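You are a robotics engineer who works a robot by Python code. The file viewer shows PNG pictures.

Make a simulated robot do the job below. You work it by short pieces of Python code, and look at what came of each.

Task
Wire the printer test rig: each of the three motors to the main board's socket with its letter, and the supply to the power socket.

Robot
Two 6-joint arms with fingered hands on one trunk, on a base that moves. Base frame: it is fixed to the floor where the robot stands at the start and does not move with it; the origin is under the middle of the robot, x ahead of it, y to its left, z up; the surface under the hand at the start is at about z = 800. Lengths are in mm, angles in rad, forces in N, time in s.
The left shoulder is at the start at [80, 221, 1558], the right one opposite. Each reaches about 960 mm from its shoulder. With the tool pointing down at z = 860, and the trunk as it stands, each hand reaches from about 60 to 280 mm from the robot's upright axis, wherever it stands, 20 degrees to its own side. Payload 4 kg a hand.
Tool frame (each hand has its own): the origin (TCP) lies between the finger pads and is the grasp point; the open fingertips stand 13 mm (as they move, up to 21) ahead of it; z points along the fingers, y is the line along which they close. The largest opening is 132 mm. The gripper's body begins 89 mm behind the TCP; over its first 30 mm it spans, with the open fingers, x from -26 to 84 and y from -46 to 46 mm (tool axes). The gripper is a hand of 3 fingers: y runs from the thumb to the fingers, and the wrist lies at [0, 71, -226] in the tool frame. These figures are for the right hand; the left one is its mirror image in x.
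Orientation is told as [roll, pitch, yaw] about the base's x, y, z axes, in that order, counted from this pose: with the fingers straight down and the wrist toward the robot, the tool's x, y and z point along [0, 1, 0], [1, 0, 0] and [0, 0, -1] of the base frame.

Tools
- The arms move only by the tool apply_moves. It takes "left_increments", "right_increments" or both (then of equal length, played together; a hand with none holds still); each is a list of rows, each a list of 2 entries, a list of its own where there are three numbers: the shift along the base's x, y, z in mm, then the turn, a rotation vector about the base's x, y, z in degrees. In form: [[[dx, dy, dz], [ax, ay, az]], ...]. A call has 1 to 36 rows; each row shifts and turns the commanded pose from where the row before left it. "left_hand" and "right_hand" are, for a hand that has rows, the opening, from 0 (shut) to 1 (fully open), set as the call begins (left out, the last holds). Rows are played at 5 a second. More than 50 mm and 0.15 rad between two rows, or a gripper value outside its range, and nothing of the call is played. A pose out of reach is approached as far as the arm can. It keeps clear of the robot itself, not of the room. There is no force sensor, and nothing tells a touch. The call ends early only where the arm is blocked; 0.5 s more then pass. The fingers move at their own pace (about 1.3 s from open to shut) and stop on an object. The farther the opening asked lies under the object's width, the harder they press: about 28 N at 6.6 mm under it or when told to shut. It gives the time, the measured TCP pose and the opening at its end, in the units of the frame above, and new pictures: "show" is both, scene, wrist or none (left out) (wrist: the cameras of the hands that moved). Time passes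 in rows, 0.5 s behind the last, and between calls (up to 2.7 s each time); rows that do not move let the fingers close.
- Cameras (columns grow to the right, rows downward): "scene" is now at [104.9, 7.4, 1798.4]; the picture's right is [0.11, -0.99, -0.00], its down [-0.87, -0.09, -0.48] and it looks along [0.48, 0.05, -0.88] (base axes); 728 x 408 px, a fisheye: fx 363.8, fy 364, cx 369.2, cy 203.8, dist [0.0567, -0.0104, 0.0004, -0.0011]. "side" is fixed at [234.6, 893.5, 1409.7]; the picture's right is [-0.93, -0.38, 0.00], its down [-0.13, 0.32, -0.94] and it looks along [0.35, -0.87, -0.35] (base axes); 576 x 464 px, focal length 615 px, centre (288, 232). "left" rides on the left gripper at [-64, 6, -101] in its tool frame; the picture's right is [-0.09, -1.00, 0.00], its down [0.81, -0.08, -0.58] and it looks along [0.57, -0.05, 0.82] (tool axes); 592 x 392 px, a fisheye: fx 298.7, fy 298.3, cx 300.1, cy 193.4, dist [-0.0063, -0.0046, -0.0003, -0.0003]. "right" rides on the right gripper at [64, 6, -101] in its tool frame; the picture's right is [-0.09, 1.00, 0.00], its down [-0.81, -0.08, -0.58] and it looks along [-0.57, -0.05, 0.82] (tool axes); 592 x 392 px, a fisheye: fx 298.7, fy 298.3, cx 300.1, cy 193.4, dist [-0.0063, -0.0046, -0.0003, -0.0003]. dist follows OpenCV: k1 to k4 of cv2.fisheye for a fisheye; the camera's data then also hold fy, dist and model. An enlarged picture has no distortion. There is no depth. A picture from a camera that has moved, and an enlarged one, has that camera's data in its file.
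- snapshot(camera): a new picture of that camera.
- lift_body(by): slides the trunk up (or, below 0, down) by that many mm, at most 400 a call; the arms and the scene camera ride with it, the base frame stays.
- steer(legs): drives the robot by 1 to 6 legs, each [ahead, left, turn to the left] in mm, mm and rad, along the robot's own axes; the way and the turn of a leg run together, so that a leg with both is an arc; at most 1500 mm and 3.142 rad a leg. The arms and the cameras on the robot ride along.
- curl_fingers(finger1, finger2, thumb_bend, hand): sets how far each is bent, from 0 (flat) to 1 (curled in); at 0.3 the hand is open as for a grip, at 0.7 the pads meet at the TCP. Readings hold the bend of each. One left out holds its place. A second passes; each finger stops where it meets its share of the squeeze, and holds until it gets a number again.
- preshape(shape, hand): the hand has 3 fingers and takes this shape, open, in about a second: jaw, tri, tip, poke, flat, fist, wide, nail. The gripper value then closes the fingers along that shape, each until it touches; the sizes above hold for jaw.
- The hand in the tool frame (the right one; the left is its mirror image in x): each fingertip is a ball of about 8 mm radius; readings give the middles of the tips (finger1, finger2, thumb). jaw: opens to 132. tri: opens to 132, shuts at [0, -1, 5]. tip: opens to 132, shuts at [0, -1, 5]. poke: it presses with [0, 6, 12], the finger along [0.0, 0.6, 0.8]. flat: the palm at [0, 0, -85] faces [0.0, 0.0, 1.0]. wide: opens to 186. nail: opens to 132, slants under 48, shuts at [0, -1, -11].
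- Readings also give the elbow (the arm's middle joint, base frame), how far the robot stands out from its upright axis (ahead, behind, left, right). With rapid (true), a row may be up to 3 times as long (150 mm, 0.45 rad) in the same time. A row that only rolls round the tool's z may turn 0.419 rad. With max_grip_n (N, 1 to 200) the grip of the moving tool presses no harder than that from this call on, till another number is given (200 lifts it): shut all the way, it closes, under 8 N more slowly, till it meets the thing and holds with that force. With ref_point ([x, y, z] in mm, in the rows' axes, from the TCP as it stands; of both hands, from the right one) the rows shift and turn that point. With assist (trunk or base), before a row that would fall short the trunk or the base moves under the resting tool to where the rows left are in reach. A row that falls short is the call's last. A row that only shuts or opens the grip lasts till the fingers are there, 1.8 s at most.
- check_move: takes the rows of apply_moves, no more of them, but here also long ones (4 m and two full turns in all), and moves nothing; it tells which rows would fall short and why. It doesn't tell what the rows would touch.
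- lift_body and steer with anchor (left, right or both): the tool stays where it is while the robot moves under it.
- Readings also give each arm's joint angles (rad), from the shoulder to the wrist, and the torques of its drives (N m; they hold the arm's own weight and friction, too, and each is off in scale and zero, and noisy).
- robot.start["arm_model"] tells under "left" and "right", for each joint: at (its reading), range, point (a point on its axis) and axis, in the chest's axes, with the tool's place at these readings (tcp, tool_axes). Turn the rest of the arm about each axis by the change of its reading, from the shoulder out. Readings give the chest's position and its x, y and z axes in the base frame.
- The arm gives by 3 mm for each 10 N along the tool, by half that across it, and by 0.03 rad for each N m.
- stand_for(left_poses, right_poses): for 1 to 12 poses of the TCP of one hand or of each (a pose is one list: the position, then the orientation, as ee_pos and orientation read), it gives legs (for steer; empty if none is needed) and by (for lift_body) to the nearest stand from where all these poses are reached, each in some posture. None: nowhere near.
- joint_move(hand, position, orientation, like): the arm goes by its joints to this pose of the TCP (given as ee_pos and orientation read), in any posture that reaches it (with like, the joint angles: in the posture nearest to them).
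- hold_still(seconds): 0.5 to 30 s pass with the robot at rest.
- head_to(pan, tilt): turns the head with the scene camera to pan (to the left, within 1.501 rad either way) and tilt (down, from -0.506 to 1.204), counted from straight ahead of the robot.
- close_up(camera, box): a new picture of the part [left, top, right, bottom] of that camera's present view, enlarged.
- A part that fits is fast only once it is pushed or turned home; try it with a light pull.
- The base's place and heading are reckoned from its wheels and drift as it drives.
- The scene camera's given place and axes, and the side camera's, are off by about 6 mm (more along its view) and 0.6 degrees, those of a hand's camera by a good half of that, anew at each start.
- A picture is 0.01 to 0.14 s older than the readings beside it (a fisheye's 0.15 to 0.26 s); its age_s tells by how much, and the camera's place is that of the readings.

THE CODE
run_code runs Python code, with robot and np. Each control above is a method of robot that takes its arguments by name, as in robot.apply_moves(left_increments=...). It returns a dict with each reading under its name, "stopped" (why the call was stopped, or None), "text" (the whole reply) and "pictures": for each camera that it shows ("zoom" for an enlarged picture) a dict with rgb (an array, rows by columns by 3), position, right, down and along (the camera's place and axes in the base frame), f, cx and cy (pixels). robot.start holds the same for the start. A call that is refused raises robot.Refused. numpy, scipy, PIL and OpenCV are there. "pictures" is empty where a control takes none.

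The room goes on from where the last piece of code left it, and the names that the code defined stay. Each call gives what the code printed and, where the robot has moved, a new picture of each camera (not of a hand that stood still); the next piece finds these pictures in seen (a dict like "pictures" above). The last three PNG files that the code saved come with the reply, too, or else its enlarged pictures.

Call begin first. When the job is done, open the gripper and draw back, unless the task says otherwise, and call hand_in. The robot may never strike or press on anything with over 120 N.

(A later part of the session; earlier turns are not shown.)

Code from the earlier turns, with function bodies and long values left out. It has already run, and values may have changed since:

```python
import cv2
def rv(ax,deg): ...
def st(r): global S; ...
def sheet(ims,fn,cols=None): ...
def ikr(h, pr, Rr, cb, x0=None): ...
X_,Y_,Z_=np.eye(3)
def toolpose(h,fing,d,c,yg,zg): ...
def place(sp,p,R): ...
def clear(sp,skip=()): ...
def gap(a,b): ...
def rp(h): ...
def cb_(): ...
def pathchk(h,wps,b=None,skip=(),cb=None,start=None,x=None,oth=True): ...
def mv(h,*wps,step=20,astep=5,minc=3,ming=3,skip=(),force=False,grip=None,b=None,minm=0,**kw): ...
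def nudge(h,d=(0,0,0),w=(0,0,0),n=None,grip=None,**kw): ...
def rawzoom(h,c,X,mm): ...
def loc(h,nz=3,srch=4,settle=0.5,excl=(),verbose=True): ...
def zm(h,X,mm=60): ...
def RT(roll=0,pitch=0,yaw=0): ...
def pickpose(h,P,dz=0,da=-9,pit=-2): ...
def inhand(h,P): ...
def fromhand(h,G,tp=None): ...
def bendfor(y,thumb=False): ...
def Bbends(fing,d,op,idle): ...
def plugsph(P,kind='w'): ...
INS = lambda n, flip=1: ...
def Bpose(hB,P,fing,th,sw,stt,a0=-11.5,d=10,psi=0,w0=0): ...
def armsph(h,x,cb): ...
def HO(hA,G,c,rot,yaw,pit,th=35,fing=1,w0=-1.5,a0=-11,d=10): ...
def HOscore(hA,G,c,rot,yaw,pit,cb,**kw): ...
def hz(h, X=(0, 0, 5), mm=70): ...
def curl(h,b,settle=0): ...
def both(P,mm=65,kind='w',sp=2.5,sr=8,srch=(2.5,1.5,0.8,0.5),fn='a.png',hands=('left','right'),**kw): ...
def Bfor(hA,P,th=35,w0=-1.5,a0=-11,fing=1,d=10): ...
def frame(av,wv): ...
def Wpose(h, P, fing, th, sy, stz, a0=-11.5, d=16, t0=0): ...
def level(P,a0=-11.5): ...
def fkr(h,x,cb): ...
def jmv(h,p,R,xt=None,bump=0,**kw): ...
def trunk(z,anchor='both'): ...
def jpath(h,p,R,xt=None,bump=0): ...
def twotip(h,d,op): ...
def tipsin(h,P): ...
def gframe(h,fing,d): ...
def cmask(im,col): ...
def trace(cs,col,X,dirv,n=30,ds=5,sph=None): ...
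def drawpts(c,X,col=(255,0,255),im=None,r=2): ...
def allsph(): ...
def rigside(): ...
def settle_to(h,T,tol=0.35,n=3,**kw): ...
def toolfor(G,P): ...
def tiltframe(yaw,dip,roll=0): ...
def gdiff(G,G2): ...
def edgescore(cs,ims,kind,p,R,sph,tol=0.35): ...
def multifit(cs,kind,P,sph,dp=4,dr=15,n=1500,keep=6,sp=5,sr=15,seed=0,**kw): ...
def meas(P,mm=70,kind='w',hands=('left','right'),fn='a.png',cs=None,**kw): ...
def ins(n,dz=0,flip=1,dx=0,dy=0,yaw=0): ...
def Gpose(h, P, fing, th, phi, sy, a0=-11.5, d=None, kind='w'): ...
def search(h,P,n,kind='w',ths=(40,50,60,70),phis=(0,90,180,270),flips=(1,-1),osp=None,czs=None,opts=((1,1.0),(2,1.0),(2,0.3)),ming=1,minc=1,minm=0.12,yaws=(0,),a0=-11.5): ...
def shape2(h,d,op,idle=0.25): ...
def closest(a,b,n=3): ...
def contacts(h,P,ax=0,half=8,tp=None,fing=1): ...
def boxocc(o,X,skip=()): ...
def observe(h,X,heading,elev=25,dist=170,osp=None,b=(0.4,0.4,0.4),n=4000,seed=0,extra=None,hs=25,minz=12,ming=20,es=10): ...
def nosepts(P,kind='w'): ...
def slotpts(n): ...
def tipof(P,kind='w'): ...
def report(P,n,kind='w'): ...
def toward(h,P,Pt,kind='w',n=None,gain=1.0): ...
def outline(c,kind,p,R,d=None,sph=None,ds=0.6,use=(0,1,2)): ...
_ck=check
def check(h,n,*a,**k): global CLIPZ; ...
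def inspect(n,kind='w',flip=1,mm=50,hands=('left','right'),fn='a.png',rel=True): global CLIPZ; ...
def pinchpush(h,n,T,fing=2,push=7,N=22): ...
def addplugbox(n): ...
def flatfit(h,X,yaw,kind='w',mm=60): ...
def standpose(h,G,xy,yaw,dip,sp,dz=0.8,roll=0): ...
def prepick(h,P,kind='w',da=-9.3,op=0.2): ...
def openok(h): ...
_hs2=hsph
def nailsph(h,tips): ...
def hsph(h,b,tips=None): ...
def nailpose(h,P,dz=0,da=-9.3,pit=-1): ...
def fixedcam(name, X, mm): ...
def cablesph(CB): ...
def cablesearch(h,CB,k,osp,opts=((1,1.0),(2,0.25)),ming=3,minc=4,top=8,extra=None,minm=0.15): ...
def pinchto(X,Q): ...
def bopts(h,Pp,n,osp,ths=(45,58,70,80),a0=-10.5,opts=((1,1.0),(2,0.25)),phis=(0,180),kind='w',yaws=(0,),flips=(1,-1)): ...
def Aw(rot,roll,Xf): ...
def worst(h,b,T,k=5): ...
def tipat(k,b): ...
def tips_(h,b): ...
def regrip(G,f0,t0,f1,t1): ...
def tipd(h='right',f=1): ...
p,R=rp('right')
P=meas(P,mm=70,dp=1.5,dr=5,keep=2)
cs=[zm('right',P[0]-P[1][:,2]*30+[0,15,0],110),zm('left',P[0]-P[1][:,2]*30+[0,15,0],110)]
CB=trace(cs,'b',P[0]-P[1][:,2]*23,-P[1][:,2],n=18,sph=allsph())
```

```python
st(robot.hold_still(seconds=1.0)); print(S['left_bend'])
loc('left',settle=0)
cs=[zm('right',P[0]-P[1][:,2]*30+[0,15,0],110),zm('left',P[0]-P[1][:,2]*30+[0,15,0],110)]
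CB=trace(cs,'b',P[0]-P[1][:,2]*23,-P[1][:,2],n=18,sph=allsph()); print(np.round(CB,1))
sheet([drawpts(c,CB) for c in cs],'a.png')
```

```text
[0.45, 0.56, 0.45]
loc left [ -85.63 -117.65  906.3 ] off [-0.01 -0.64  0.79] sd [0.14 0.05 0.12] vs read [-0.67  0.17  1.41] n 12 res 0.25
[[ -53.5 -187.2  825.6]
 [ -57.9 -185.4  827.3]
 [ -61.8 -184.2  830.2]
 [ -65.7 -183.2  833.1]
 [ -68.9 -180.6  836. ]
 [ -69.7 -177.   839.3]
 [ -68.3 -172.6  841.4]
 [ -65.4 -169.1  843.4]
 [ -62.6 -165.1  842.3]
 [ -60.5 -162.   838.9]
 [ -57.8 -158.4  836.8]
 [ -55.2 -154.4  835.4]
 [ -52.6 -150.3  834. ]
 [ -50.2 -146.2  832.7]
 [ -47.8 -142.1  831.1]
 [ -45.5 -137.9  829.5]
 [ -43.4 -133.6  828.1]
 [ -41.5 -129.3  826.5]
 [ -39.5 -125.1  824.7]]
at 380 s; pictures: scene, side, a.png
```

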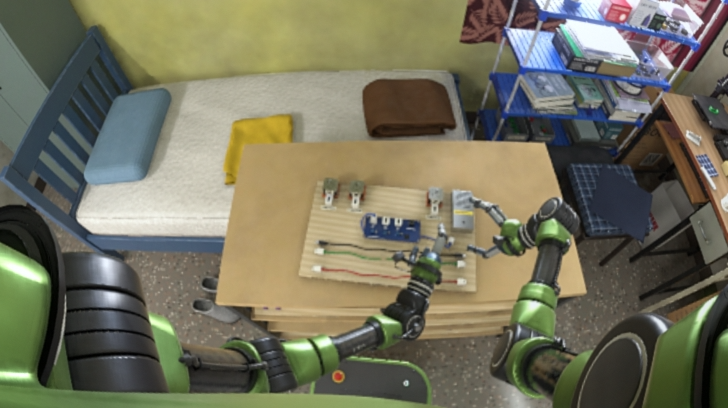

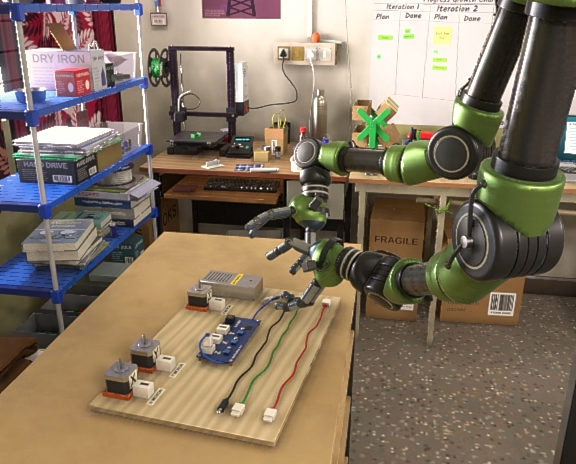

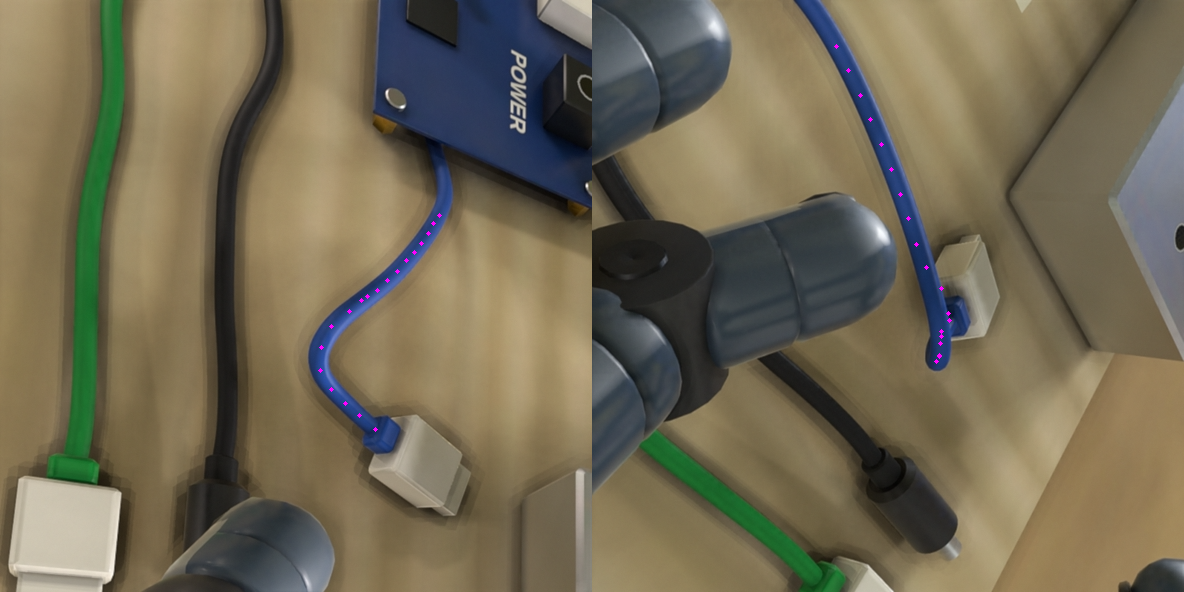

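```python
osp=np.vstack([plugsph(P) if True else None])
print(osp.shape)
for k in [2,3,4,5]:
    print('k',k); o=cablesearch('left',CB,k,osp,ming=1,minc=3,top=4)
```

```text
(10, 4)
k 2
0.08 1 -30 1 62 2.9 3.2 1.7 0.39 [-0.56  0.47  0.69 -2.08  0.63 -0.94] [-0.18 -0.41 -0.89]
k 3
0.64 1 -30 1 34 8.7 5.5 4.2 0.7 [-0.66  0.21  1.   -1.81  0.33 -1.45] [ 0.22 -0.43 -0.88]
0.56 1 -30 1 48 8.3 5.6 2.1 0.58 [-0.59  0.34  0.88 -2.03  0.59 -1.17] [-0.02 -0.41 -0.91]
0.52 1 -30 -1 20 10.0 3.5 4.1 0.62 [-0.75  0.37  0.92 -0.1  -1.28 -0.16] [ 0.45 -0.42 -0.79]
0.51 1 -45 1 34 8.2 3.8 6.5 0.66 [-0.64  0.2   0.96 -1.29  0.29 -1.74] [ 0.21 -0.55 -0.8 ]
k 4
0.55 1 -45 1 34 13.1 6.9 1.2 0.33 [-0.48  0.44  0.63 -1.68  0.9  -1.66] [-0.13 -0.54 -0.83]
0.43 2 0 -1 48 4.2 12.8 2.8 0.53 [-0.8   0.45  0.83 -0.56 -0.79 -2.11] [ 0.02 -0.03 -1.  ]
0.4 2 0 -1 34 3.5 3.5 2.3 0.72 [-0.78  0.29  1.02 -0.62 -0.59 -1.97] [ 0.15 -0.23 -0.96]
0.39 1 45 -1 34 9.2 7.2 0.1 0.3 [-1.01  0.48  0.6  -1.24 -1.18 -0.77] [ 0.54 -0.11 -0.83]
k 5
0.78 1 45 -1 48 11.3 10.0 5.6 0.66 [-0.94  0.23  0.96 -1.43 -0.76 -1.06] [ 0.51 -0.29 -0.81]
0.73 1 45 -1 62 12.8 9.9 5.6 0.33 [-1.04  0.41  0.63 -1.56 -1.05 -0.95] [ 0.62 -0.08 -0.78]
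0.66 2 45 1 20 13.8 8.0 8.0 0.7 [-0.66  0.31  1.   -0.01 -1.18 -0.68] [ 0.2  -0.66 -0.73]
0.64 1 45 -1 34 9.8 10.4 5.8 0.78 [-0.81  0.16  1.08 -1.26 -0.44 -1.17] [ 0.36 -0.49 -0.79]
at 380 s; pictures: none, as the robot has not moved
```

```python
o5=cablesearch('left',CB,5,osp,ming=1,minc=3,top=4); e5=o5[0]; TL=e5[-1]; print(TL)
o3=cablesearch('left',CB,3,osp,ming=1,minc=3,top=4)
def rigid(T,c,Rq,d): return (c+d+Rq@(T[0]-c),Rq@T[1])
for name,e,k in [('k5',o5[0],5),('k3',o3[0],3),('k3b',o3[2],3)]:
  TL=e[-1]; c=CB[k]; d=np.array([-48,-152,884])-c
  for pit in [0,15,30]:
    for sag in [0,20]:
      Rq=rv(P[1][:,0],pit); TL2=rigid(TL,c,Rq,d); P2=rigid(P,c,rv(P[1][:,0],pit+sag),d)
      xl,ml=ikr('left',*TL2,cb_(),e[-3])
      oo=bopts('right',P2,'mZ',place(hsph('left',[0.72,1,0.72]),*TL2),ths=(58,65,72),a0=-11,opts=((2,0.25),),phis=(0,180),flips=(1,))
      print(name,pit,sag,'left m',round(ml,2),'a',P2[1][:,2],P2[0],[x[:11] for x in oo[:1]])
```

```text
0.78 1 45 -1 48 11.3 10.0 5.6 0.66 [-0.94  0.23  0.96 -1.43 -0.76 -1.06] [ 0.51 -0.29 -0.81]
0.73 1 45 -1 62 12.8 9.9 5.6 0.33 [-1.04  0.41  0.63 -1.56 -1.05 -0.95] [ 0.62 -0.08 -0.78]
0.66 2 45 1 20 13.8 8.0 8.0 0.7 [-0.66  0.31  1.   -0.01 -1.18 -0.68] [ 0.2  -0.66 -0.73]
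0.64 1 45 -1 34 9.8 10.4 5.8 0.78 [-0.81  0.16  1.08 -1.26 -0.44 -1.17] [ 0.36 -0.49 -0.79]
(array([ -72.31, -181.42,  845.01]), array([[ 0.  , -0.88,  0.47],
       [-0.95, -0.15, -0.27],
       [ 0.31, -0.45, -0.84]]))
0.64 1 -30 1 34 8.7 5.5 4.2 0.7 [-0.66  0.21  1.   -1.81  0.33 -1.45] [ 0.22 -0.43 -0.88]
0.56 1 -30 1 48 8.3 5.6 2.1 0.58 [-0.59  0.34  0.88 -2.03  0.59 -1.17] [-0.02 -0.41 -0.91]
0.52 1 -30 -1 20 10.0 3.5 4.1 0.62 [-0.75  0.37  0.92 -0.1  -1.28 -0.16] [ 0.45 -0.42 -0.79]
0.51 1 -45 1 34 8.2 3.8 6.5 0.66 [-0.64  0.2   0.96 -1.29  0.29 -1.74] [ 0.21 -0.55 -0.8 ]
k5 0 0 left m 0.91 a [ 0.87 -0.28 -0.41] [ -11.89 -168.69  860.84] []
k5 0 20 left m 0.91 a [ 0.68 -0.22 -0.7 ] [ -21.61 -165.33  848.72] []
k5 15 0 left m 0.9 a [ 0.74 -0.23 -0.63] [ -18.81 -166.29  851.4 ] []
k5 15 20 left m 0.9 a [ 0.49 -0.15 -0.86] [ -31.19 -162.09  842.35] []
k5 30 0 left m 0.76 a [ 0.56 -0.17 -0.81] [ -27.82 -163.22  844.18] []
k5 30 20 left m 0.76 a [ 0.26 -0.07 -0.96] [ -42.02 -158.47  838.82] []
k3 0 0 left m 0.72 a [ 0.87 -0.28 -0.41] [ -15.88 -162.45  867.03] []
k3 0 20 left m 0.72 a [ 0.68 -0.22 -0.7 ] [ -23.29 -159.87  856.5 ] []
k3 15 0 left m 0.47 a [ 0.74 -0.23 -0.63] [ -21.11 -160.61  858.87] []
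k3 15 20 left m 0.47 a [ 0.49 -0.15 -0.86] [ -30.86 -157.29  850.73] []
k3 30 0 left m 0.4 a [ 0.56 -0.17 -0.81] [ -28.18 -158.2   852.42] []
k3 30 20 left m 0.4 a [ 0.26 -0.07 -0.96] [ -39.61 -154.37  847.22] []
k3b 0 0 left m 0.54 a [ 0.87 -0.28 -0.41] [ -15.88 -162.45  867.03] []
k3b 0 20 left m 0.54 a [ 0.68 -0.22 -0.7 ] [ -23.29 -159.87  856.5 ] []
k3b 15 0 left m 0.35 a [ 0.74 -0.23 -0.63] [ -21.11 -160.61  858.87] []
k3b 15 20 left m 0.35 a [ 0.49 -0.15 -0.86] [ -30.86 -157.29  850.73] []
k3b 30 0 left m -0.17 a [ 0.56 -0.17 -0.81] [ -28.18 -158.2   852.42] []
k3b 30 20 left m -0.17 a [ 0.26 -0.07 -0.96] [ -39.61 -154.37  847.22] []
at 380 s; pictures: none, as the robot has not moved
```

```python
for name,e,k in [('k5',o5[0],5),('k3b',o3[2],3)]:
  TL=e[-1]; c=CB[k]; d=np.array([-48,-152,884])-c
  for pit,sag in [(0,0),(0,20),(15,20),(30,0),(30,20)]:
      Rq=rv(P[1][:,0],pit); TL2=rigid(TL,c,Rq,d); P2=rigid(P,c,rv(P[1][:,0],pit+sag),d)
      xl,ml=ikr('left',*TL2,cb_(),e[-3])
      oo=bopts('right',P2,'mZ',place(hsph('left',[0.72,1,0.72]),*TL2),ths=(58,65,72),a0=-11,opts=((2,0.25),),phis=(0,),flips=(-1,))
      print(name,pit,sag,'left m',round(ml,2),'a',P2[1][:,2],P2[0],[x[:12] for x in oo[:1]])
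```

```text
k5 0 0 left m 0.91 a [ 0.87 -0.28 -0.41] [ -11.89 -168.69  860.84] []
k5 0 20 left m 0.91 a [ 0.68 -0.22 -0.7 ] [ -21.61 -165.33  848.72] []
k5 15 20 left m 0.9 a [ 0.49 -0.15 -0.86] [ -31.19 -162.09  842.35] []
k5 30 0 left m 0.76 a [ 0.56 -0.17 -0.81] [ -27.82 -163.22  844.18] []
k5 30 20 left m 0.76 a [ 0.26 -0.07 -0.96] [ -42.02 -158.47  838.82] []
k3b 0 0 left m 0.54 a [ 0.87 -0.28 -0.41] [ -15.88 -162.45  867.03] []
k3b 0 20 left m 0.54 a [ 0.68 -0.22 -0.7 ] [ -23.29 -159.87  856.5 ] []
k3b 15 20 left m 0.35 a [ 0.49 -0.15 -0.86] [ -30.86 -157.29  850.73] []
k3b 30 0 left m -0.17 a [ 0.56 -0.17 -0.81] [ -28.18 -158.2   852.42] []
k3b 30 20 left m -0.17 a [ 0.26 -0.07 -0.96] [ -39.61 -154.37  847.22] []
at 380 s; pictures: none, as the robot has not moved
```

```python
e=o5[0]; TL=e[-1]; c=CB[5]; d=np.array([-48,-152,884])-c
for pit,sag in [(0,0),(0,20),(15,20),(30,20)]:
    Rq=rv(P[1][:,0],pit); TL2=rigid(TL,c,Rq,d); P2=rigid(P,c,rv(P[1][:,0],pit+sag),d); ol=place(hsph('left',[0.72,1,0.72]),*TL2)
    for sy in [1,-1]:
      for th in [58,72]:
        p,R,dd=Gpose('right',P2,2,th,0,sy,a0=-11); sp=place(_hs2('right',Bbends(2,dd,4,0.25)),p,R)
        print(pit,sag,sy,th,'z',R[:,2],'y',R[:,1],clear(sp),round(gap(ol,sp),1),ikr('right',p,R,cb_()))
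```

```text
0 0 1 58 z [ 0.74  0.65 -0.17] y [0.05 0.2  0.98] (2.8, 'rig') -18.3 (array([ 0.23, -0.08,  1.24,  0.74, -0.79, -1.45]), np.float64(0.9421807013861618))
0 0 1 72 z [ 0.58  0.81 -0.08] y [-0.02  0.11  0.99] (-2.1, 'rig') -9.9 (array([ 0.34,  0.08,  1.  ,  0.93, -0.98, -1.83]), np.float64(0.6978154593713675))
0 0 -1 58 z [ 0.71  0.66 -0.24] y [-0.1  -0.25 -0.96] (-10.9, 'rig') 6.9 (array([ 0.36,  0.46,  0.23,  2.1 , -1.79,  0.29]), np.float64(-1.149811772169342))
0 0 -1 72 z [ 0.55  0.82 -0.15] y [-0.02 -0.17 -0.99] (-27.8, 'table') 10.1 (array([ 0.4 ,  0.66,  0.23,  1.87, -1.99,  0.21]), np.float64(-2.6172338893566147))
0 20 1 58 z [ 0.65  0.68 -0.33] y [0.37 0.1  0.93] (5.7, 'rig') -4.7 (array([ 0.24, -0.01,  1.26,  0.59, -1.15, -1.15]), np.float64(0.8589404626279338))
0 20 1 72 z [ 0.53  0.83 -0.18] y [0.31 0.   0.95] (-2.6, 'rig') -1.2 (array([ 0.33,  0.14,  0.96,  0.78, -1.23, -1.51]), np.float64(0.6617269356214417))
0 20 -1 58 z [ 0.6   0.7  -0.39] y [-0.41 -0.15 -0.9 ] (-11.1, 'rig') 9.0 (array([ 0.36,  0.24,  0.46,  2.13, -1.49,  0.82]), np.float64(0.15967305215512784))
0 20 -1 72 z [ 0.48  0.84 -0.23] y [-0.34 -0.06 -0.94] (-16.7, 'table') 11.2 (array([ 0.4 ,  0.59,  0.23,  2.02, -1.83,  0.62]), np.float64(-2.0868336176580584))
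15 20 1 58 z [ 0.56  0.71 -0.42] y [0.58 0.03 0.81] (12.1, 'rig') -4.7 (array([ 0.25,  0.06,  1.2 ,  0.56, -1.39, -1.  ]), np.float64(0.6141488261348882))
15 20 1 72 z [ 0.48  0.85 -0.23] y [ 0.53 -0.07  0.84] (1.9, 'rig') -1.2 (array([ 0.33,  0.21,  0.87,  0.73, -1.41, -1.34]), np.float64(0.5728767934245691))
15 20 -1 58 z [ 0.49  0.74 -0.46] y [-0.62 -0.08 -0.78] (-10.9, 'rig') 9.0 (array([ 0.36,  0.14,  0.71,  2.06, -1.28,  1.18]), np.float64(0.41434979092384944))
15 20 -1 72 z [ 0.42  0.87 -0.27] y [-0.56  0.01 -0.83] (-11.5, 'rig') 11.2 (array([ 0.4 ,  0.54,  0.23,  2.07, -1.68,  0.91]), np.float64(-1.6084337136256173))
30 20 1 58 z [ 0.44  0.75 -0.49] y [ 0.77 -0.03  0.64] (21.6, 'rig') -4.7 (array([ 0.26,  0.16,  1.08,  0.57, -1.6 , -0.89]), np.float64(0.404143978836182))
30 20 1 72 z [ 0.41  0.87 -0.27] y [ 0.72 -0.13  0.68] (10.2, 'rig') -1.2 (array([ 0.33,  0.31,  0.72,  0.72, -1.56, -1.2 ]), np.float64(0.4160251874981081))
30 20 -1 58 z [ 0.37  0.78 -0.51] y [-0.79 -0.02 -0.61] (-10.2, 'rig') 9.0 (array([ 0.36,  0.1 ,  0.85, -1.22,  1.13, -1.62]), np.float64(0.5458215417591079))
30 20 -1 72 z [ 0.34  0.89 -0.3 ] y [-0.75  0.07 -0.66] (-11.5, 'rig') 11.2 (array([ 0.4 ,  0.48,  0.23,  2.07, -1.51,  1.2 ]), np.float64(-1.0465938158605994))
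at 380 s; pictures: none, as the robot has not moved
```

```python
import io,contextlib
def quiet(f,*a,**k):
    with contextlib.redirect_stdout(io.StringIO()): return f(*a,**k)
res=[]
for k in [3,4,5,6]:
    oo=quiet(cablesearch,'left',CB,k,osp,ming=1,minc=3,top=40)
    for e in oo[:40]:
        TL=e[-1]; c=CB[k]; b=[0.72,1,0.72] if e[1]==1 else [0.25,0.72,0.72]; ol=place(hsph('left',b),*TL); gs=[]
        for sag in [0,20,40]:
            P2=rigid(P,c,rv(P[1][:,0],sag),0)
            g=[]
            for th in [62,70]:
                p,R,dd=Gpose('right',P2,2,th,0,1,a0=-11); g.append(min(gap(ol,place(_hs2('right',Bbends(2,dd,4,0.25)),p-R[:,2]*kk,R)) for kk in [0,15]))
            gs.append(round(max(g),1))
        res.append((min(gs[1:])+0.3*gs[0],k,e,gs))
res.sort(key=lambda r:-r[0])
for r in res[:12]: print(r[1],r[3],r[2][:9],r[2][-3],r[2][-1][1][:,2])
```

```text
4 [9.6, 11.3, 12.7] (np.float64(0.11174799427009025), 1, 45, 1, 20, 7.8, 6.8, 1.1, np.float64(0.73)) [-0.66  0.24  1.03  0.72 -0.99  0.66] [ 0.55 -0.35 -0.76]
5 [9.0, 11.2, 13.4] (np.float64(-0.026132964798389918), 1, 15, 1, 34, 6.1, 14.5, 3.4, np.float64(0.3)) [-0.54  0.55  0.6   0.82 -1.39  0.51] [ 0.17 -0.4  -0.9 ]
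4 [11.3, 9.6, 9.2] (np.float64(0.33121327057476246), 2, -15, -1, 34, 4.6, 10.8, 0.5, np.float64(0.69)) [-0.73  0.32  0.99 -0.44 -0.67 -1.92] [-0.   -0.36 -0.93]
4 [-2.2, 12.9, 14.3] (np.float64(0.08029560982452555), 2, -30, -1, 48, 5.2, 7.1, 0.3, np.float64(0.36)) [-0.66  0.56  0.66 -0.17 -0.85 -2.04] [-0.29 -0.32 -0.9 ]
4 [12.6, 10.8, 6.8] (np.float64(-0.024920475856473973), 2, -15, 1, 20, 5.1, 12.4, 0.5, np.float64(0.34)) [-0.58  0.53  0.64  0.69 -1.38  0.34] [ 0.24 -0.44 -0.86]
5 [7.3, 5.8, 12.6] (np.float64(0.22329755775954124), 1, 30, 1, 34, 8.0, 11.5, 5.2, np.float64(0.5)) [-0.56  0.43  0.8   0.7  -1.37  0.38] [ 0.29 -0.45 -0.85]
5 [-0.1, 5.3, 11.6] (np.float64(0.31685027577179975), 1, 30, -1, 20, 6.1, 13.6, 4.1, np.float64(0.78)) [-0.68  0.2   1.08 -0.38 -0.39 -1.81] [ 0.08 -0.6  -0.79]
6 [4.6, 4.5, 3.7] (np.float64(0.6105505075075892), 1, 30, -1, 20, 9.1, 16.1, 8.4, np.float64(0.48)) [-0.48  0.36  0.78 -1.98  0.51 -0.38] [-0.23 -0.69 -0.68]
5 [0.2, 4.7, 11.4] (np.float64(0.28031859380951374), 1, 15, -1, 20, 4.3, 16.4, 2.4, np.float64(0.74)) [-0.67  0.27  1.04 -0.27 -0.62 -1.75] [-0.   -0.58 -0.81]
4 [-9.0, 7.0, 10.8] (np.float64(0.39367992776968724), 1, 45, -1, 34, 9.2, 7.2, 0.1, np.float64(0.3)) [-1.01  0.48  0.6  -1.24 -1.18 -0.77] [ 0.5  -0.11 -0.86]
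5 [0.7, 4.0, 14.3] (np.float64(0.3019417674412516), 1, 45, 1, 34, 10.3, 9.1, 6.8, np.float64(0.62)) [-0.58  0.34  0.92  0.61 -1.3   0.21] [ 0.4  -0.51 -0.76]
6 [4.4, 4.2, 2.2] (np.float64(0.6818132929810561), 1, 45, -1, 20, 13.1, 13.5, 7.8, np.float64(0.4)) [-0.45  0.35  0.7  -1.46  0.59 -1.04] [-0.17 -0.75 -0.64]
at 380 s; pictures: none, as the robot has not moved
```

```python
for idx in [0,1,5,10]:
    _,k,e,gs=res[idx]; TL=e[-1]; c=CB[k]; d=np.array([-48,-152,884])-c
    print(idx,k,[round(ikr('left',*rigid(TL,c,rv(P[1][:,0],pit),d),cb_(),e[-3])[1],2) for pit in [-15,0,15,30,45]])
```

```text
0 4 [np.float64(0.96), np.float64(0.84), np.float64(0.62), np.float64(0.47), np.float64(-1.18)]
1 5 [np.float64(0.59), np.float64(0.44), np.float64(-0.51), np.float64(-2.53), np.float64(-3.81)]
5 5 [np.float64(0.68), np.float64(0.47), np.float64(0.34), np.float64(-1.76), np.float64(-3.29)]
10 5 [np.float64(0.79), np.float64(0.55), np.float64(0.38), np.float64(-0.65), np.float64(-2.65)]
at 380 s; pictures: none, as the robot has not moved
```

```python
import linecache
def src(f,n=None):
    co=f.__code__; L=linecache.getlines(co.co_filename); i=co.co_firstlineno-1; out=[L[i]] if L else []
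    for l in L[i+1:]:
        if l[:1] not in ' \t': break
        out.append(l)
    print(''.join(out))
for f in [cablesearch,twotip,shape2,Bbends,toolpose,nudge,nailpose,_ck,contacts,_hs2,hsph,flatfit,pathchk,report]: src(f)
```

```text
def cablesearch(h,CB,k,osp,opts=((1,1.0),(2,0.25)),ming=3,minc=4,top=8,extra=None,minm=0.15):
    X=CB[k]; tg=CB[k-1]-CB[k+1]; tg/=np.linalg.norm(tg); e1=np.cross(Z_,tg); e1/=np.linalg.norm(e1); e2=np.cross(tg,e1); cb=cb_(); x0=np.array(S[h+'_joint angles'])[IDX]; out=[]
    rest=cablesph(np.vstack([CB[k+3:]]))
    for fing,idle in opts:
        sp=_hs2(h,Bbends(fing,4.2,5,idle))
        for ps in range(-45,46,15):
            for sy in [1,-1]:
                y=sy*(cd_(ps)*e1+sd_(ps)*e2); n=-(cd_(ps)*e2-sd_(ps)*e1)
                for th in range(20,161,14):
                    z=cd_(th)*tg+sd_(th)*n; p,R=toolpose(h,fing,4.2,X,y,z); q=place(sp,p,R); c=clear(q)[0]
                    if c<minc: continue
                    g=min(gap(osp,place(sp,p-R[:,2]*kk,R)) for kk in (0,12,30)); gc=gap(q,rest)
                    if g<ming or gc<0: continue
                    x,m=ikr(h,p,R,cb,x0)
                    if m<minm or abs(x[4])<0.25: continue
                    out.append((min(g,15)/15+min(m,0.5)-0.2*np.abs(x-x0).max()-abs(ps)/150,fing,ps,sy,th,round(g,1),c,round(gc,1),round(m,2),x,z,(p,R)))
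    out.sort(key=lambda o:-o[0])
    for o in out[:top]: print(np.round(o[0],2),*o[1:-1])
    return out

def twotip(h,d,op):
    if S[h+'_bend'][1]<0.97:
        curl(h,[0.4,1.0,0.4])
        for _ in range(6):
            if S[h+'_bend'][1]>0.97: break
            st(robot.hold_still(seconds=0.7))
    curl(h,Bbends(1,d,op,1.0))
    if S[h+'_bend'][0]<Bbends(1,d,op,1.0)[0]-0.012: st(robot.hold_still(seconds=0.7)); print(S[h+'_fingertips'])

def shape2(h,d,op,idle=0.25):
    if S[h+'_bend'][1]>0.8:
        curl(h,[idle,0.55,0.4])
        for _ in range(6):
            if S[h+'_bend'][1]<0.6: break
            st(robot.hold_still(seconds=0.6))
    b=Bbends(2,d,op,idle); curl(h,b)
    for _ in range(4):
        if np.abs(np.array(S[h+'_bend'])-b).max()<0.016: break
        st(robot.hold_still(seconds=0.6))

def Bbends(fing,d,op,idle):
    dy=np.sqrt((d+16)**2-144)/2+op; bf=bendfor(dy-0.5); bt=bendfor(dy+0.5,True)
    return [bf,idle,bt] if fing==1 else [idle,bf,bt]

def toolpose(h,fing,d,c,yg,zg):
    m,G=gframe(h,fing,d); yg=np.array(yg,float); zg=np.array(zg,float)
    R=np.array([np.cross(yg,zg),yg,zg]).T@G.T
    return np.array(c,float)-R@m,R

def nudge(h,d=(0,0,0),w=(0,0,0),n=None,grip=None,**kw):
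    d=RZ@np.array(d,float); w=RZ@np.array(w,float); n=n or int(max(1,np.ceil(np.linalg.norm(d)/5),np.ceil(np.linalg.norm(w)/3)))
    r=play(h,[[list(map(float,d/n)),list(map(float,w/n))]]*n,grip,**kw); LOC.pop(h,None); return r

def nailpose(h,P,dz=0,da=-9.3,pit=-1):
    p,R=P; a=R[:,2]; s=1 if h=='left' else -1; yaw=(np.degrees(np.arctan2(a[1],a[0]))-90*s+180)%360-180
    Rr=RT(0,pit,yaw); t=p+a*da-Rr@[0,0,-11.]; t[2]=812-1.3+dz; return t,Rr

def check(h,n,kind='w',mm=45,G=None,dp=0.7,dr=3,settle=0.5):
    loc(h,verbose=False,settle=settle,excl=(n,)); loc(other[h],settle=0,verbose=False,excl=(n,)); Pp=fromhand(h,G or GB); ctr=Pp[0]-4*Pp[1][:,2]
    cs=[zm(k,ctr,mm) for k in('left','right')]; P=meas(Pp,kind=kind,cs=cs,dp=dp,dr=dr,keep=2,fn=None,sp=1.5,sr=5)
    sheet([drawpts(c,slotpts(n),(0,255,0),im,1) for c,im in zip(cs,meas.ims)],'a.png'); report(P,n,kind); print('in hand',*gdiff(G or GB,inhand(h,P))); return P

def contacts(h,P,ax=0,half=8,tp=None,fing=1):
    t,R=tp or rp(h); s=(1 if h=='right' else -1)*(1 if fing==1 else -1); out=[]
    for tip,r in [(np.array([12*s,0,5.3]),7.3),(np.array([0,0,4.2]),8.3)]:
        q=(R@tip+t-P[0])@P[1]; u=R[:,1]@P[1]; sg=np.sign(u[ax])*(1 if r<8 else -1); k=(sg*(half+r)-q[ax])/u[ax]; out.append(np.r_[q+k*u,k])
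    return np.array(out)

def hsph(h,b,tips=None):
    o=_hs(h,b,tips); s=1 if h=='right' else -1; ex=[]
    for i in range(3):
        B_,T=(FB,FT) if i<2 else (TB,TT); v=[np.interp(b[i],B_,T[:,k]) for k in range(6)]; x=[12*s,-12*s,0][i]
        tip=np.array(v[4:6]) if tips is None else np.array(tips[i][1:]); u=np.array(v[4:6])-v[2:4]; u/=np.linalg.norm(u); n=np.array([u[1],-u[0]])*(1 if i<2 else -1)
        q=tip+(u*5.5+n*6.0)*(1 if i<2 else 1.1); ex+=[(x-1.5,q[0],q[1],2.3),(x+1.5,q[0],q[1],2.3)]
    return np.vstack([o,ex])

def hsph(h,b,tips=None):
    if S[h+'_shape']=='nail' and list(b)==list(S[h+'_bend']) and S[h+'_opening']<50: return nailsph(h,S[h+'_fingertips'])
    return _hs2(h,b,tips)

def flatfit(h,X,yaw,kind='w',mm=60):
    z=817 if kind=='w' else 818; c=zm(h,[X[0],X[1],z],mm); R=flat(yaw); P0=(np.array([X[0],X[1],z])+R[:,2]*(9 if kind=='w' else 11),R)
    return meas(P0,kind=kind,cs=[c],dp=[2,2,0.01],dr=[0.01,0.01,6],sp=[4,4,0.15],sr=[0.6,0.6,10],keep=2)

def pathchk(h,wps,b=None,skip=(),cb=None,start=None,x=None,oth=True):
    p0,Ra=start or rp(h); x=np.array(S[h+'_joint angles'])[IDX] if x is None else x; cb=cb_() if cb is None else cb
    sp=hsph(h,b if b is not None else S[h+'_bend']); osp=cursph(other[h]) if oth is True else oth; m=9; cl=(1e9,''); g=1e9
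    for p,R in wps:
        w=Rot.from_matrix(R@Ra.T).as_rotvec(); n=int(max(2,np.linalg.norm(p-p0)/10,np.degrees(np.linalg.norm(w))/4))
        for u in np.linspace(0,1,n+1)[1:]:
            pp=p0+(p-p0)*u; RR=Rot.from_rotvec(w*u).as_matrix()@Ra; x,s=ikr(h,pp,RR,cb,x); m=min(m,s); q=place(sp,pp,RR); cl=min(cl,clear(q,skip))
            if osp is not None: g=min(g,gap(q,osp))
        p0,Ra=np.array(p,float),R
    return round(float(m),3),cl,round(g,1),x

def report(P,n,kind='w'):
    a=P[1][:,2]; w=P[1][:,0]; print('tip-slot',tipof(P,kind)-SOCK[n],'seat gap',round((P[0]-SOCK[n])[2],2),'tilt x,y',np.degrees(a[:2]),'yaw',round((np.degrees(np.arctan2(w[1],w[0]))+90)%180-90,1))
at 380 s; pictures: none, as the robot has not moved
```

```python
_,k,e,gs=res[0]; TL=e[-1]; kL=k
nudge('left',n=1,max_grip_n=14)
p,R=rp('left')
mv('left',(p+[-10,20,35],R))
twotip('left',4.2,5)
pre=(TL[0]-TL[1][:,2]*60,TL[1])
xt,_=ikr('left',*pre,cb_(),e[-3]); print(xt)
wp=jpath('left',*pre,xt,0); print(pathchk('left',wp))
```

```text
mv left margin 0.559 clear (49.3, 'rig') gap 93.0 err [-0.63  1.73  0.7 ] 0.2
curl left [0.4, 0.69, 0.4] [[-12.5, 57.7, 6.0], [12.8, 12.8, -0.4], [0.1, -58.6, 4.0]]
curl left [0.6, 1.0, 0.67] [[-12.0, 22.9, 6.6], [12.1, -21.9, -43.7], [-0.2, -14.2, 4.4]]
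[[-12.4, 12.9, 4.8], [12.1, -21.9, -43.7], [-0.1, -14.1, 3.6]]
[-0.67  0.08  1.38  0.65 -1.13  0.81]
(0.691, (52.2, 'rig'), 56.8, array([-0.67,  0.08,  1.38,  0.65, -1.13,  0.81]))
at 388 s; pictures: scene, left, side
```

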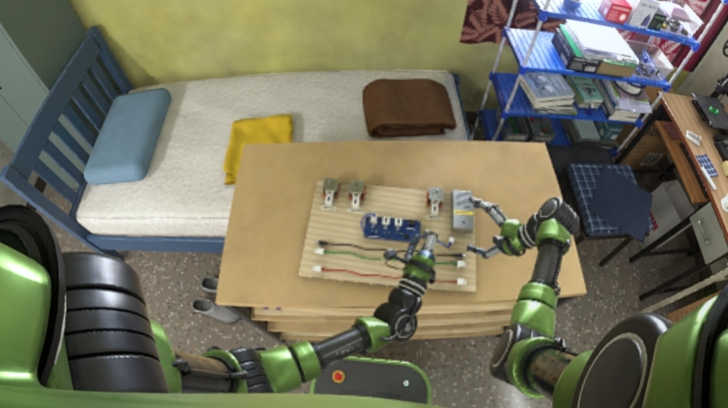

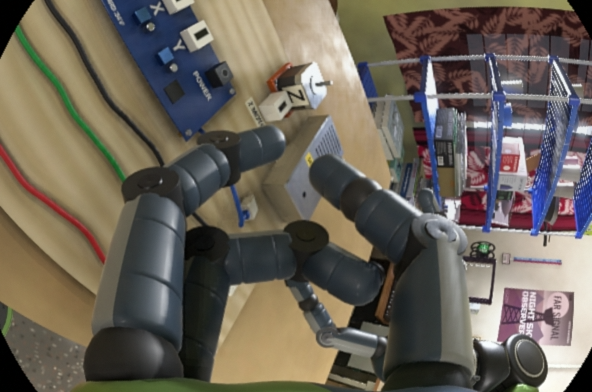

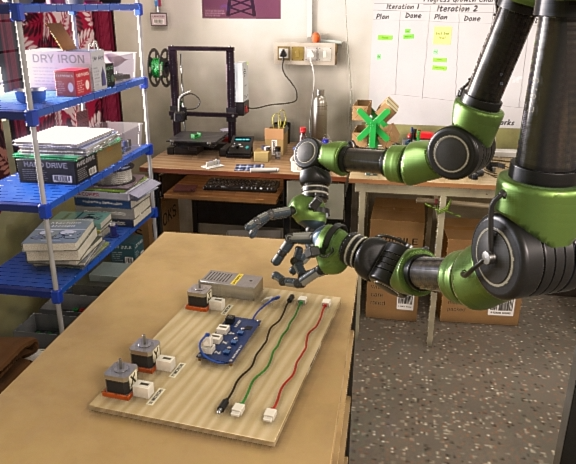

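```python
jmv('left',*pre,xt)
mv('left',(TL[0]-TL[1][:,2]*30,TL[1]),step=10)
loc('left'); loc('right',settle=0)
cs=[zm('right',CB[4],90),zm('left',CB[4],90)]
CB2=trace(cs,'b',P[0]-P[1][:,2]*23,-P[1][:,2],n=12,sph=allsph()); print(np.round(np.c_[CB2,CB[:len(CB2)]],1))
sheet([drawpts(c,CB2) for c in cs],'a.png')
```

```text
mv left margin 0.691 clear (52.2, 'rig') gap 56.8 err [-0.07 -2.49 -1.1 ] 0.2
mv left margin 0.91 clear (29.4, 'rig') gap 45.7 err [-1.2   0.64 -0.02] 0.2
loc left [ -90.72 -163.61  860.36] off [-1.16 -0.28  1.59] sd [0.1  0.06 0.1 ] vs read [ 0.06 -0.36  1.17] n 12 res 0.14
loc right [ -41.85 -231.63  917.5 ] off [ 0.57 -0.03  0.1 ] sd [0.08 0.07 0.11] vs read [0.71 0.16 0.  ] n 15 res 0.13
[[ -53.5 -187.2  825.6  -53.5 -187.2  825.6]
 [ -57.8 -185.4  827.5  -57.9 -185.4  827.3]
 [ -61.8 -183.8  830.1  -61.8 -184.2  830.2]
 [ -66.1 -181.3  830.6  -65.7 -183.2  833.1]
 [ -68.5 -179.1  834.3  -68.9 -180.6  836. ]
 [ -69.8 -177.1  838.8  -69.7 -177.   839.3]
 [ -69.8 -174.7  843.1  -68.3 -172.6  841.4]
 [ -67.4 -172.3  846.8  -65.4 -169.1  843.4]
 [ -65.1 -170.2  850.8  -62.6 -165.1  842.3]
 [ -62.9 -168.7  854.9  -60.5 -162.   838.9]
 [ -61.3 -167.   859.4  -57.8 -158.4  836.8]
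 [ -59.8 -164.9  863.6  -55.2 -154.4  835.4]
 [ -58.4 -162.5  867.8  -52.6 -150.3  834. ]]
at 399 s; pictures: scene, left, side, a.png
```

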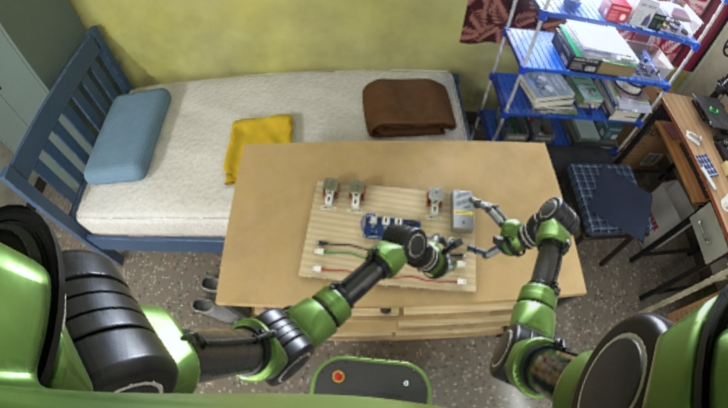

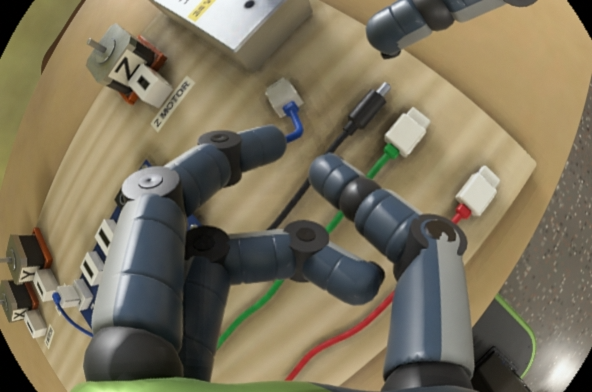

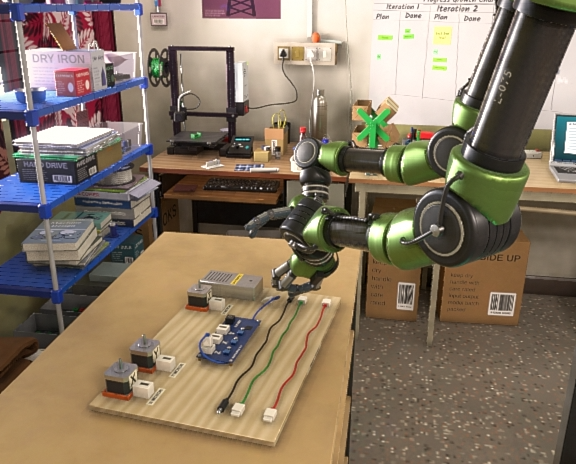

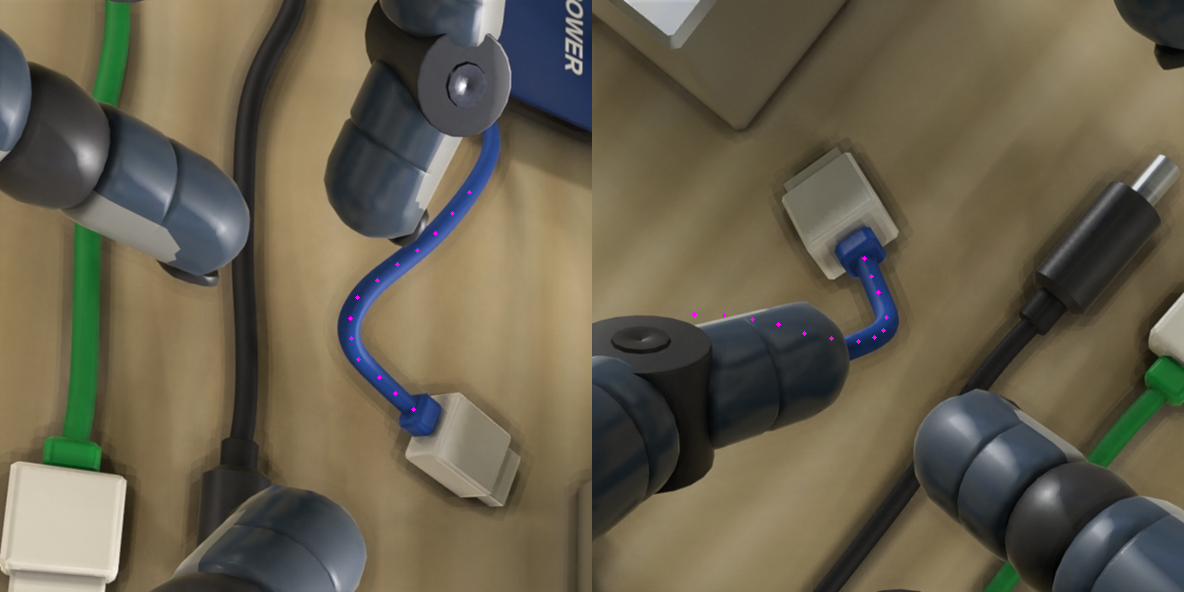

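```python
src(fixedcam); src(trace)
c3=fixedcam('side',CB[4],110)
sheet([drawpts(c3,CB),drawpts(c3,CB2)],'a.png')
```

```text
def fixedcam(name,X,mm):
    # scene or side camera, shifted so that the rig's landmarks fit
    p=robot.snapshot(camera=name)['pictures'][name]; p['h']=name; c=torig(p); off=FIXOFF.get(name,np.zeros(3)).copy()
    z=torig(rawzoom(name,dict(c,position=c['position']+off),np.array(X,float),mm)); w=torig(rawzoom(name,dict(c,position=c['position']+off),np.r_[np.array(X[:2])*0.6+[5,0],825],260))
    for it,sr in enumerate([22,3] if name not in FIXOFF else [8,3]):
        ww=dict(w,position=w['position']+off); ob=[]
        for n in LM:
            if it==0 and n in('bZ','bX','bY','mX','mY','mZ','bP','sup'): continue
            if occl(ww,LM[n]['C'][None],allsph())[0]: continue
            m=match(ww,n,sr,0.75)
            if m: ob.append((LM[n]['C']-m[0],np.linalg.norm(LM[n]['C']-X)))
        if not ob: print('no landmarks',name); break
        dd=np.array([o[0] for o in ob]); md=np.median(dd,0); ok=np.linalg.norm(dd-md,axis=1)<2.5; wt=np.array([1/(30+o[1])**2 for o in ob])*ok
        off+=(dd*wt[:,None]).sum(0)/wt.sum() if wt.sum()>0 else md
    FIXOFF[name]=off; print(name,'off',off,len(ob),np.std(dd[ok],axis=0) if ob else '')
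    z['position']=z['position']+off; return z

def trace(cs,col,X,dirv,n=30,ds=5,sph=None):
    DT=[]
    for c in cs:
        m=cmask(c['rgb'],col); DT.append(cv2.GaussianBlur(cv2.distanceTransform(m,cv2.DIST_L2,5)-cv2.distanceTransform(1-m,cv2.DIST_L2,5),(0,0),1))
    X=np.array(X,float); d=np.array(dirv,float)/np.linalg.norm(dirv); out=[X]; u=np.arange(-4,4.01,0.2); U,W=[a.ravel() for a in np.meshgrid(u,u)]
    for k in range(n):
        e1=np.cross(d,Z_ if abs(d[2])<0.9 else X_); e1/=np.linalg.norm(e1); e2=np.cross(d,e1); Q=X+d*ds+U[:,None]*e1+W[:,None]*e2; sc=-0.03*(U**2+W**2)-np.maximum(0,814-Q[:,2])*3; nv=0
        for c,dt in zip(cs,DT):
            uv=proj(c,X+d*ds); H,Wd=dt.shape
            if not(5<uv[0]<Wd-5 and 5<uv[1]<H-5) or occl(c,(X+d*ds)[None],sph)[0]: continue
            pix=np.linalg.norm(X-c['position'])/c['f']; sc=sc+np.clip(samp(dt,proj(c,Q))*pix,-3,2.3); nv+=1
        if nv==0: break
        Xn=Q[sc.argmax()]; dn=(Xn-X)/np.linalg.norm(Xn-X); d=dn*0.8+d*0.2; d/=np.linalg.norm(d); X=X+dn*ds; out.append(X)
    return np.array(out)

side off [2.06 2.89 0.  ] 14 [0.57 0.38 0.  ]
at 399 s; pictures: a.png
```

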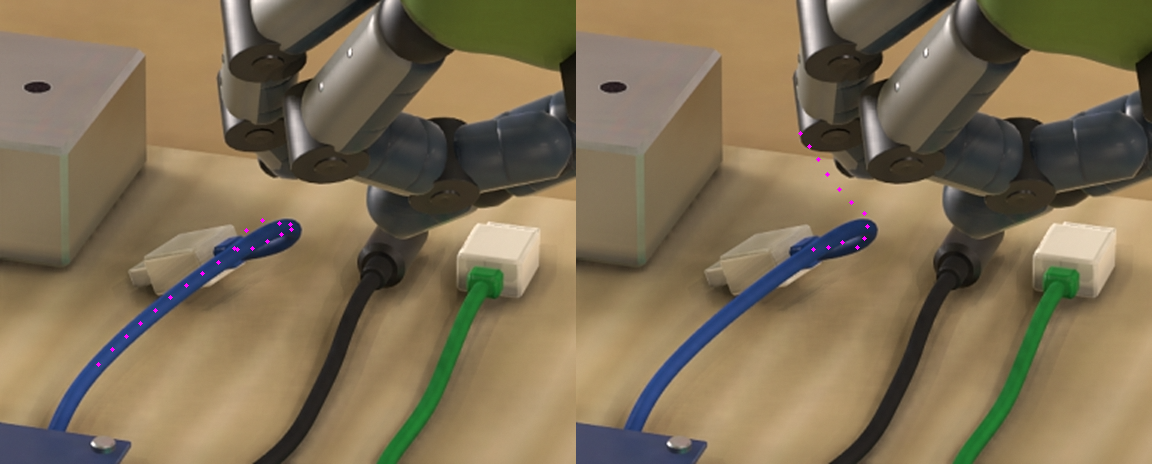

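```python
cs3=[zm('right',CB[6],110),zm('left',CB[6],110),c3]
CB=trace(cs3,'b',P[0]-P[1][:,2]*23,-P[1][:,2],n=16,sph=allsph()); print(np.round(CB,1))
sheet([cv2.resize(drawpts(c,CB),(592,592)) for c in cs3],'a.png',3)
sp=hsph('left',S['left_bend'])
for kk in [20,15,10,5,0]: print(kk,round(gap(place(sp,TL[0]-TL[1][:,2]*kk,TL[1]),cablesph(CB)),1))
m,G=gframe('left',1,4.2); print('pinch centre',TL[0]+TL[1]@m,'line',TL[1]@G[:,1])
```

```text
[[ -53.5 -187.2  825.6]
 [ -57.4 -185.7  828.4]
 [ -61.2 -184.6  831.5]
 [ -65.1 -183.5  834.5]
 [ -68.7 -180.8  836.5]
 [ -69.5 -176.7  839.2]
 [ -67.9 -172.   840.2]
 [ -65.2 -167.9  839.5]
 [ -62.1 -164.1  838.6]
 [ -59.4 -160.1  837.2]
 [ -56.4 -156.5  835.4]
 [ -53.8 -152.4  834.3]
 [ -51.4 -148.3  832.8]
 [ -48.9 -144.2  831.4]
 [ -46.7 -139.9  830.2]
 [ -44.5 -135.7  828.6]
 [ -42.3 -131.5  827. ]]
20 6.9
15 4.3
10 1.9
5 1.4
0 2.8
pinch centre [ -68.88 -180.58  835.97] line [ 0.84 -0.    0.54]
at 399 s; pictures: a.png
```

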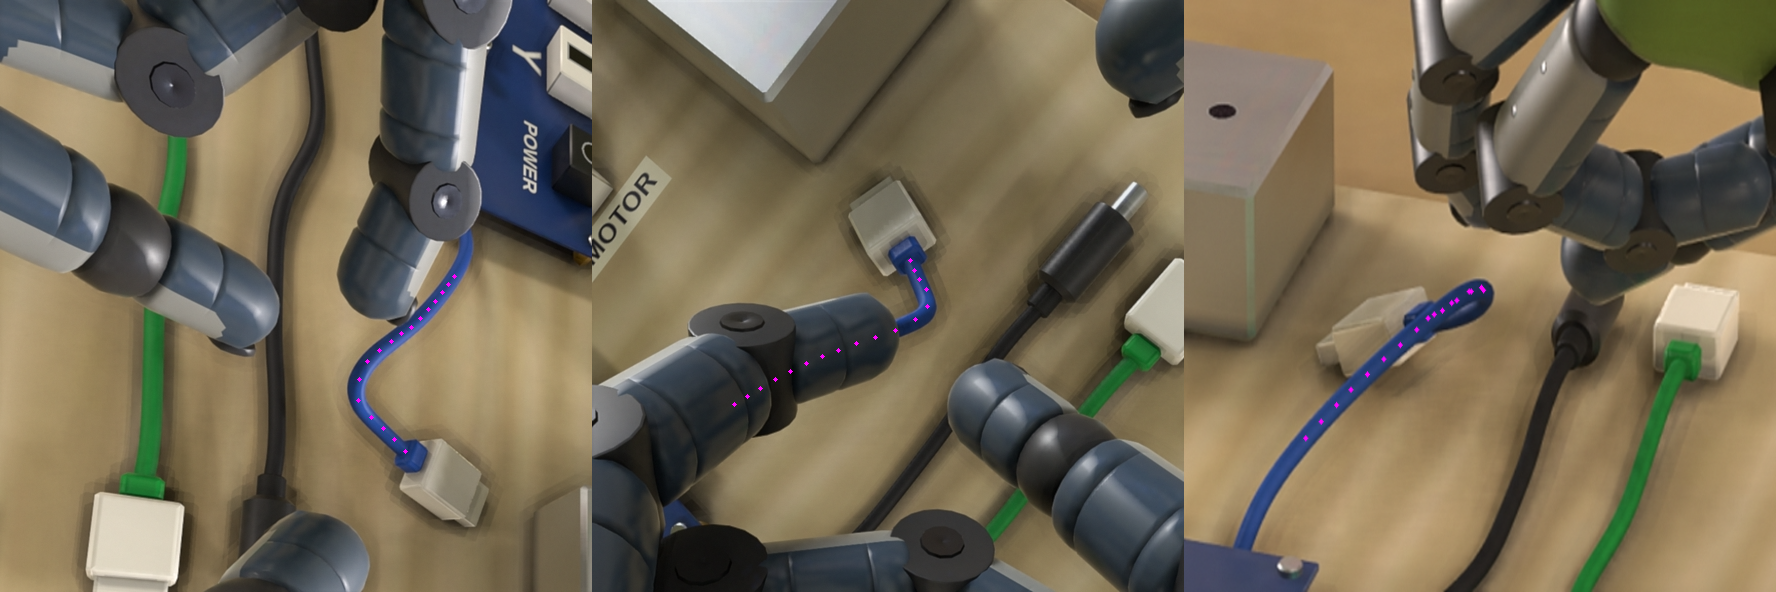

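```python
TL=(TL[0]+[0.2,-0.2,0.4],TL[1])
mv('left',(TL[0]-TL[1][:,2]*8,TL[1]),step=6); loc('left',verbose=True)
settle_to('left',TL,tol=0.5,n=2)
loc('right',settle=0,verbose=False)
cs3=[zm('right',CB[4],60),zm('left',CB[4],60),fixedcam('side',CB[4],110)]
sheet([cv2.resize(drawpts(c,CB),(592,592)) for c in cs3],'a.png',3)
```

```text
mv left margin 0.783 clear (13.1, 'rig') gap 41.6 err [-0.28 -0.07 -1.61] 0.2
loc left [ -76.65 -170.59  842.1 ] off [-0.73  0.    0.83] sd [0.08 0.06 0.09] vs read [1.09 1.08 1.11] n 15 res 0.26
settled left [-0.17  0.08 -0.55]
side off [2.05 2.88 0.  ] 14 [0.57 0.38 0.  ]
at 404 s; pictures: scene, left, side, a.png
```

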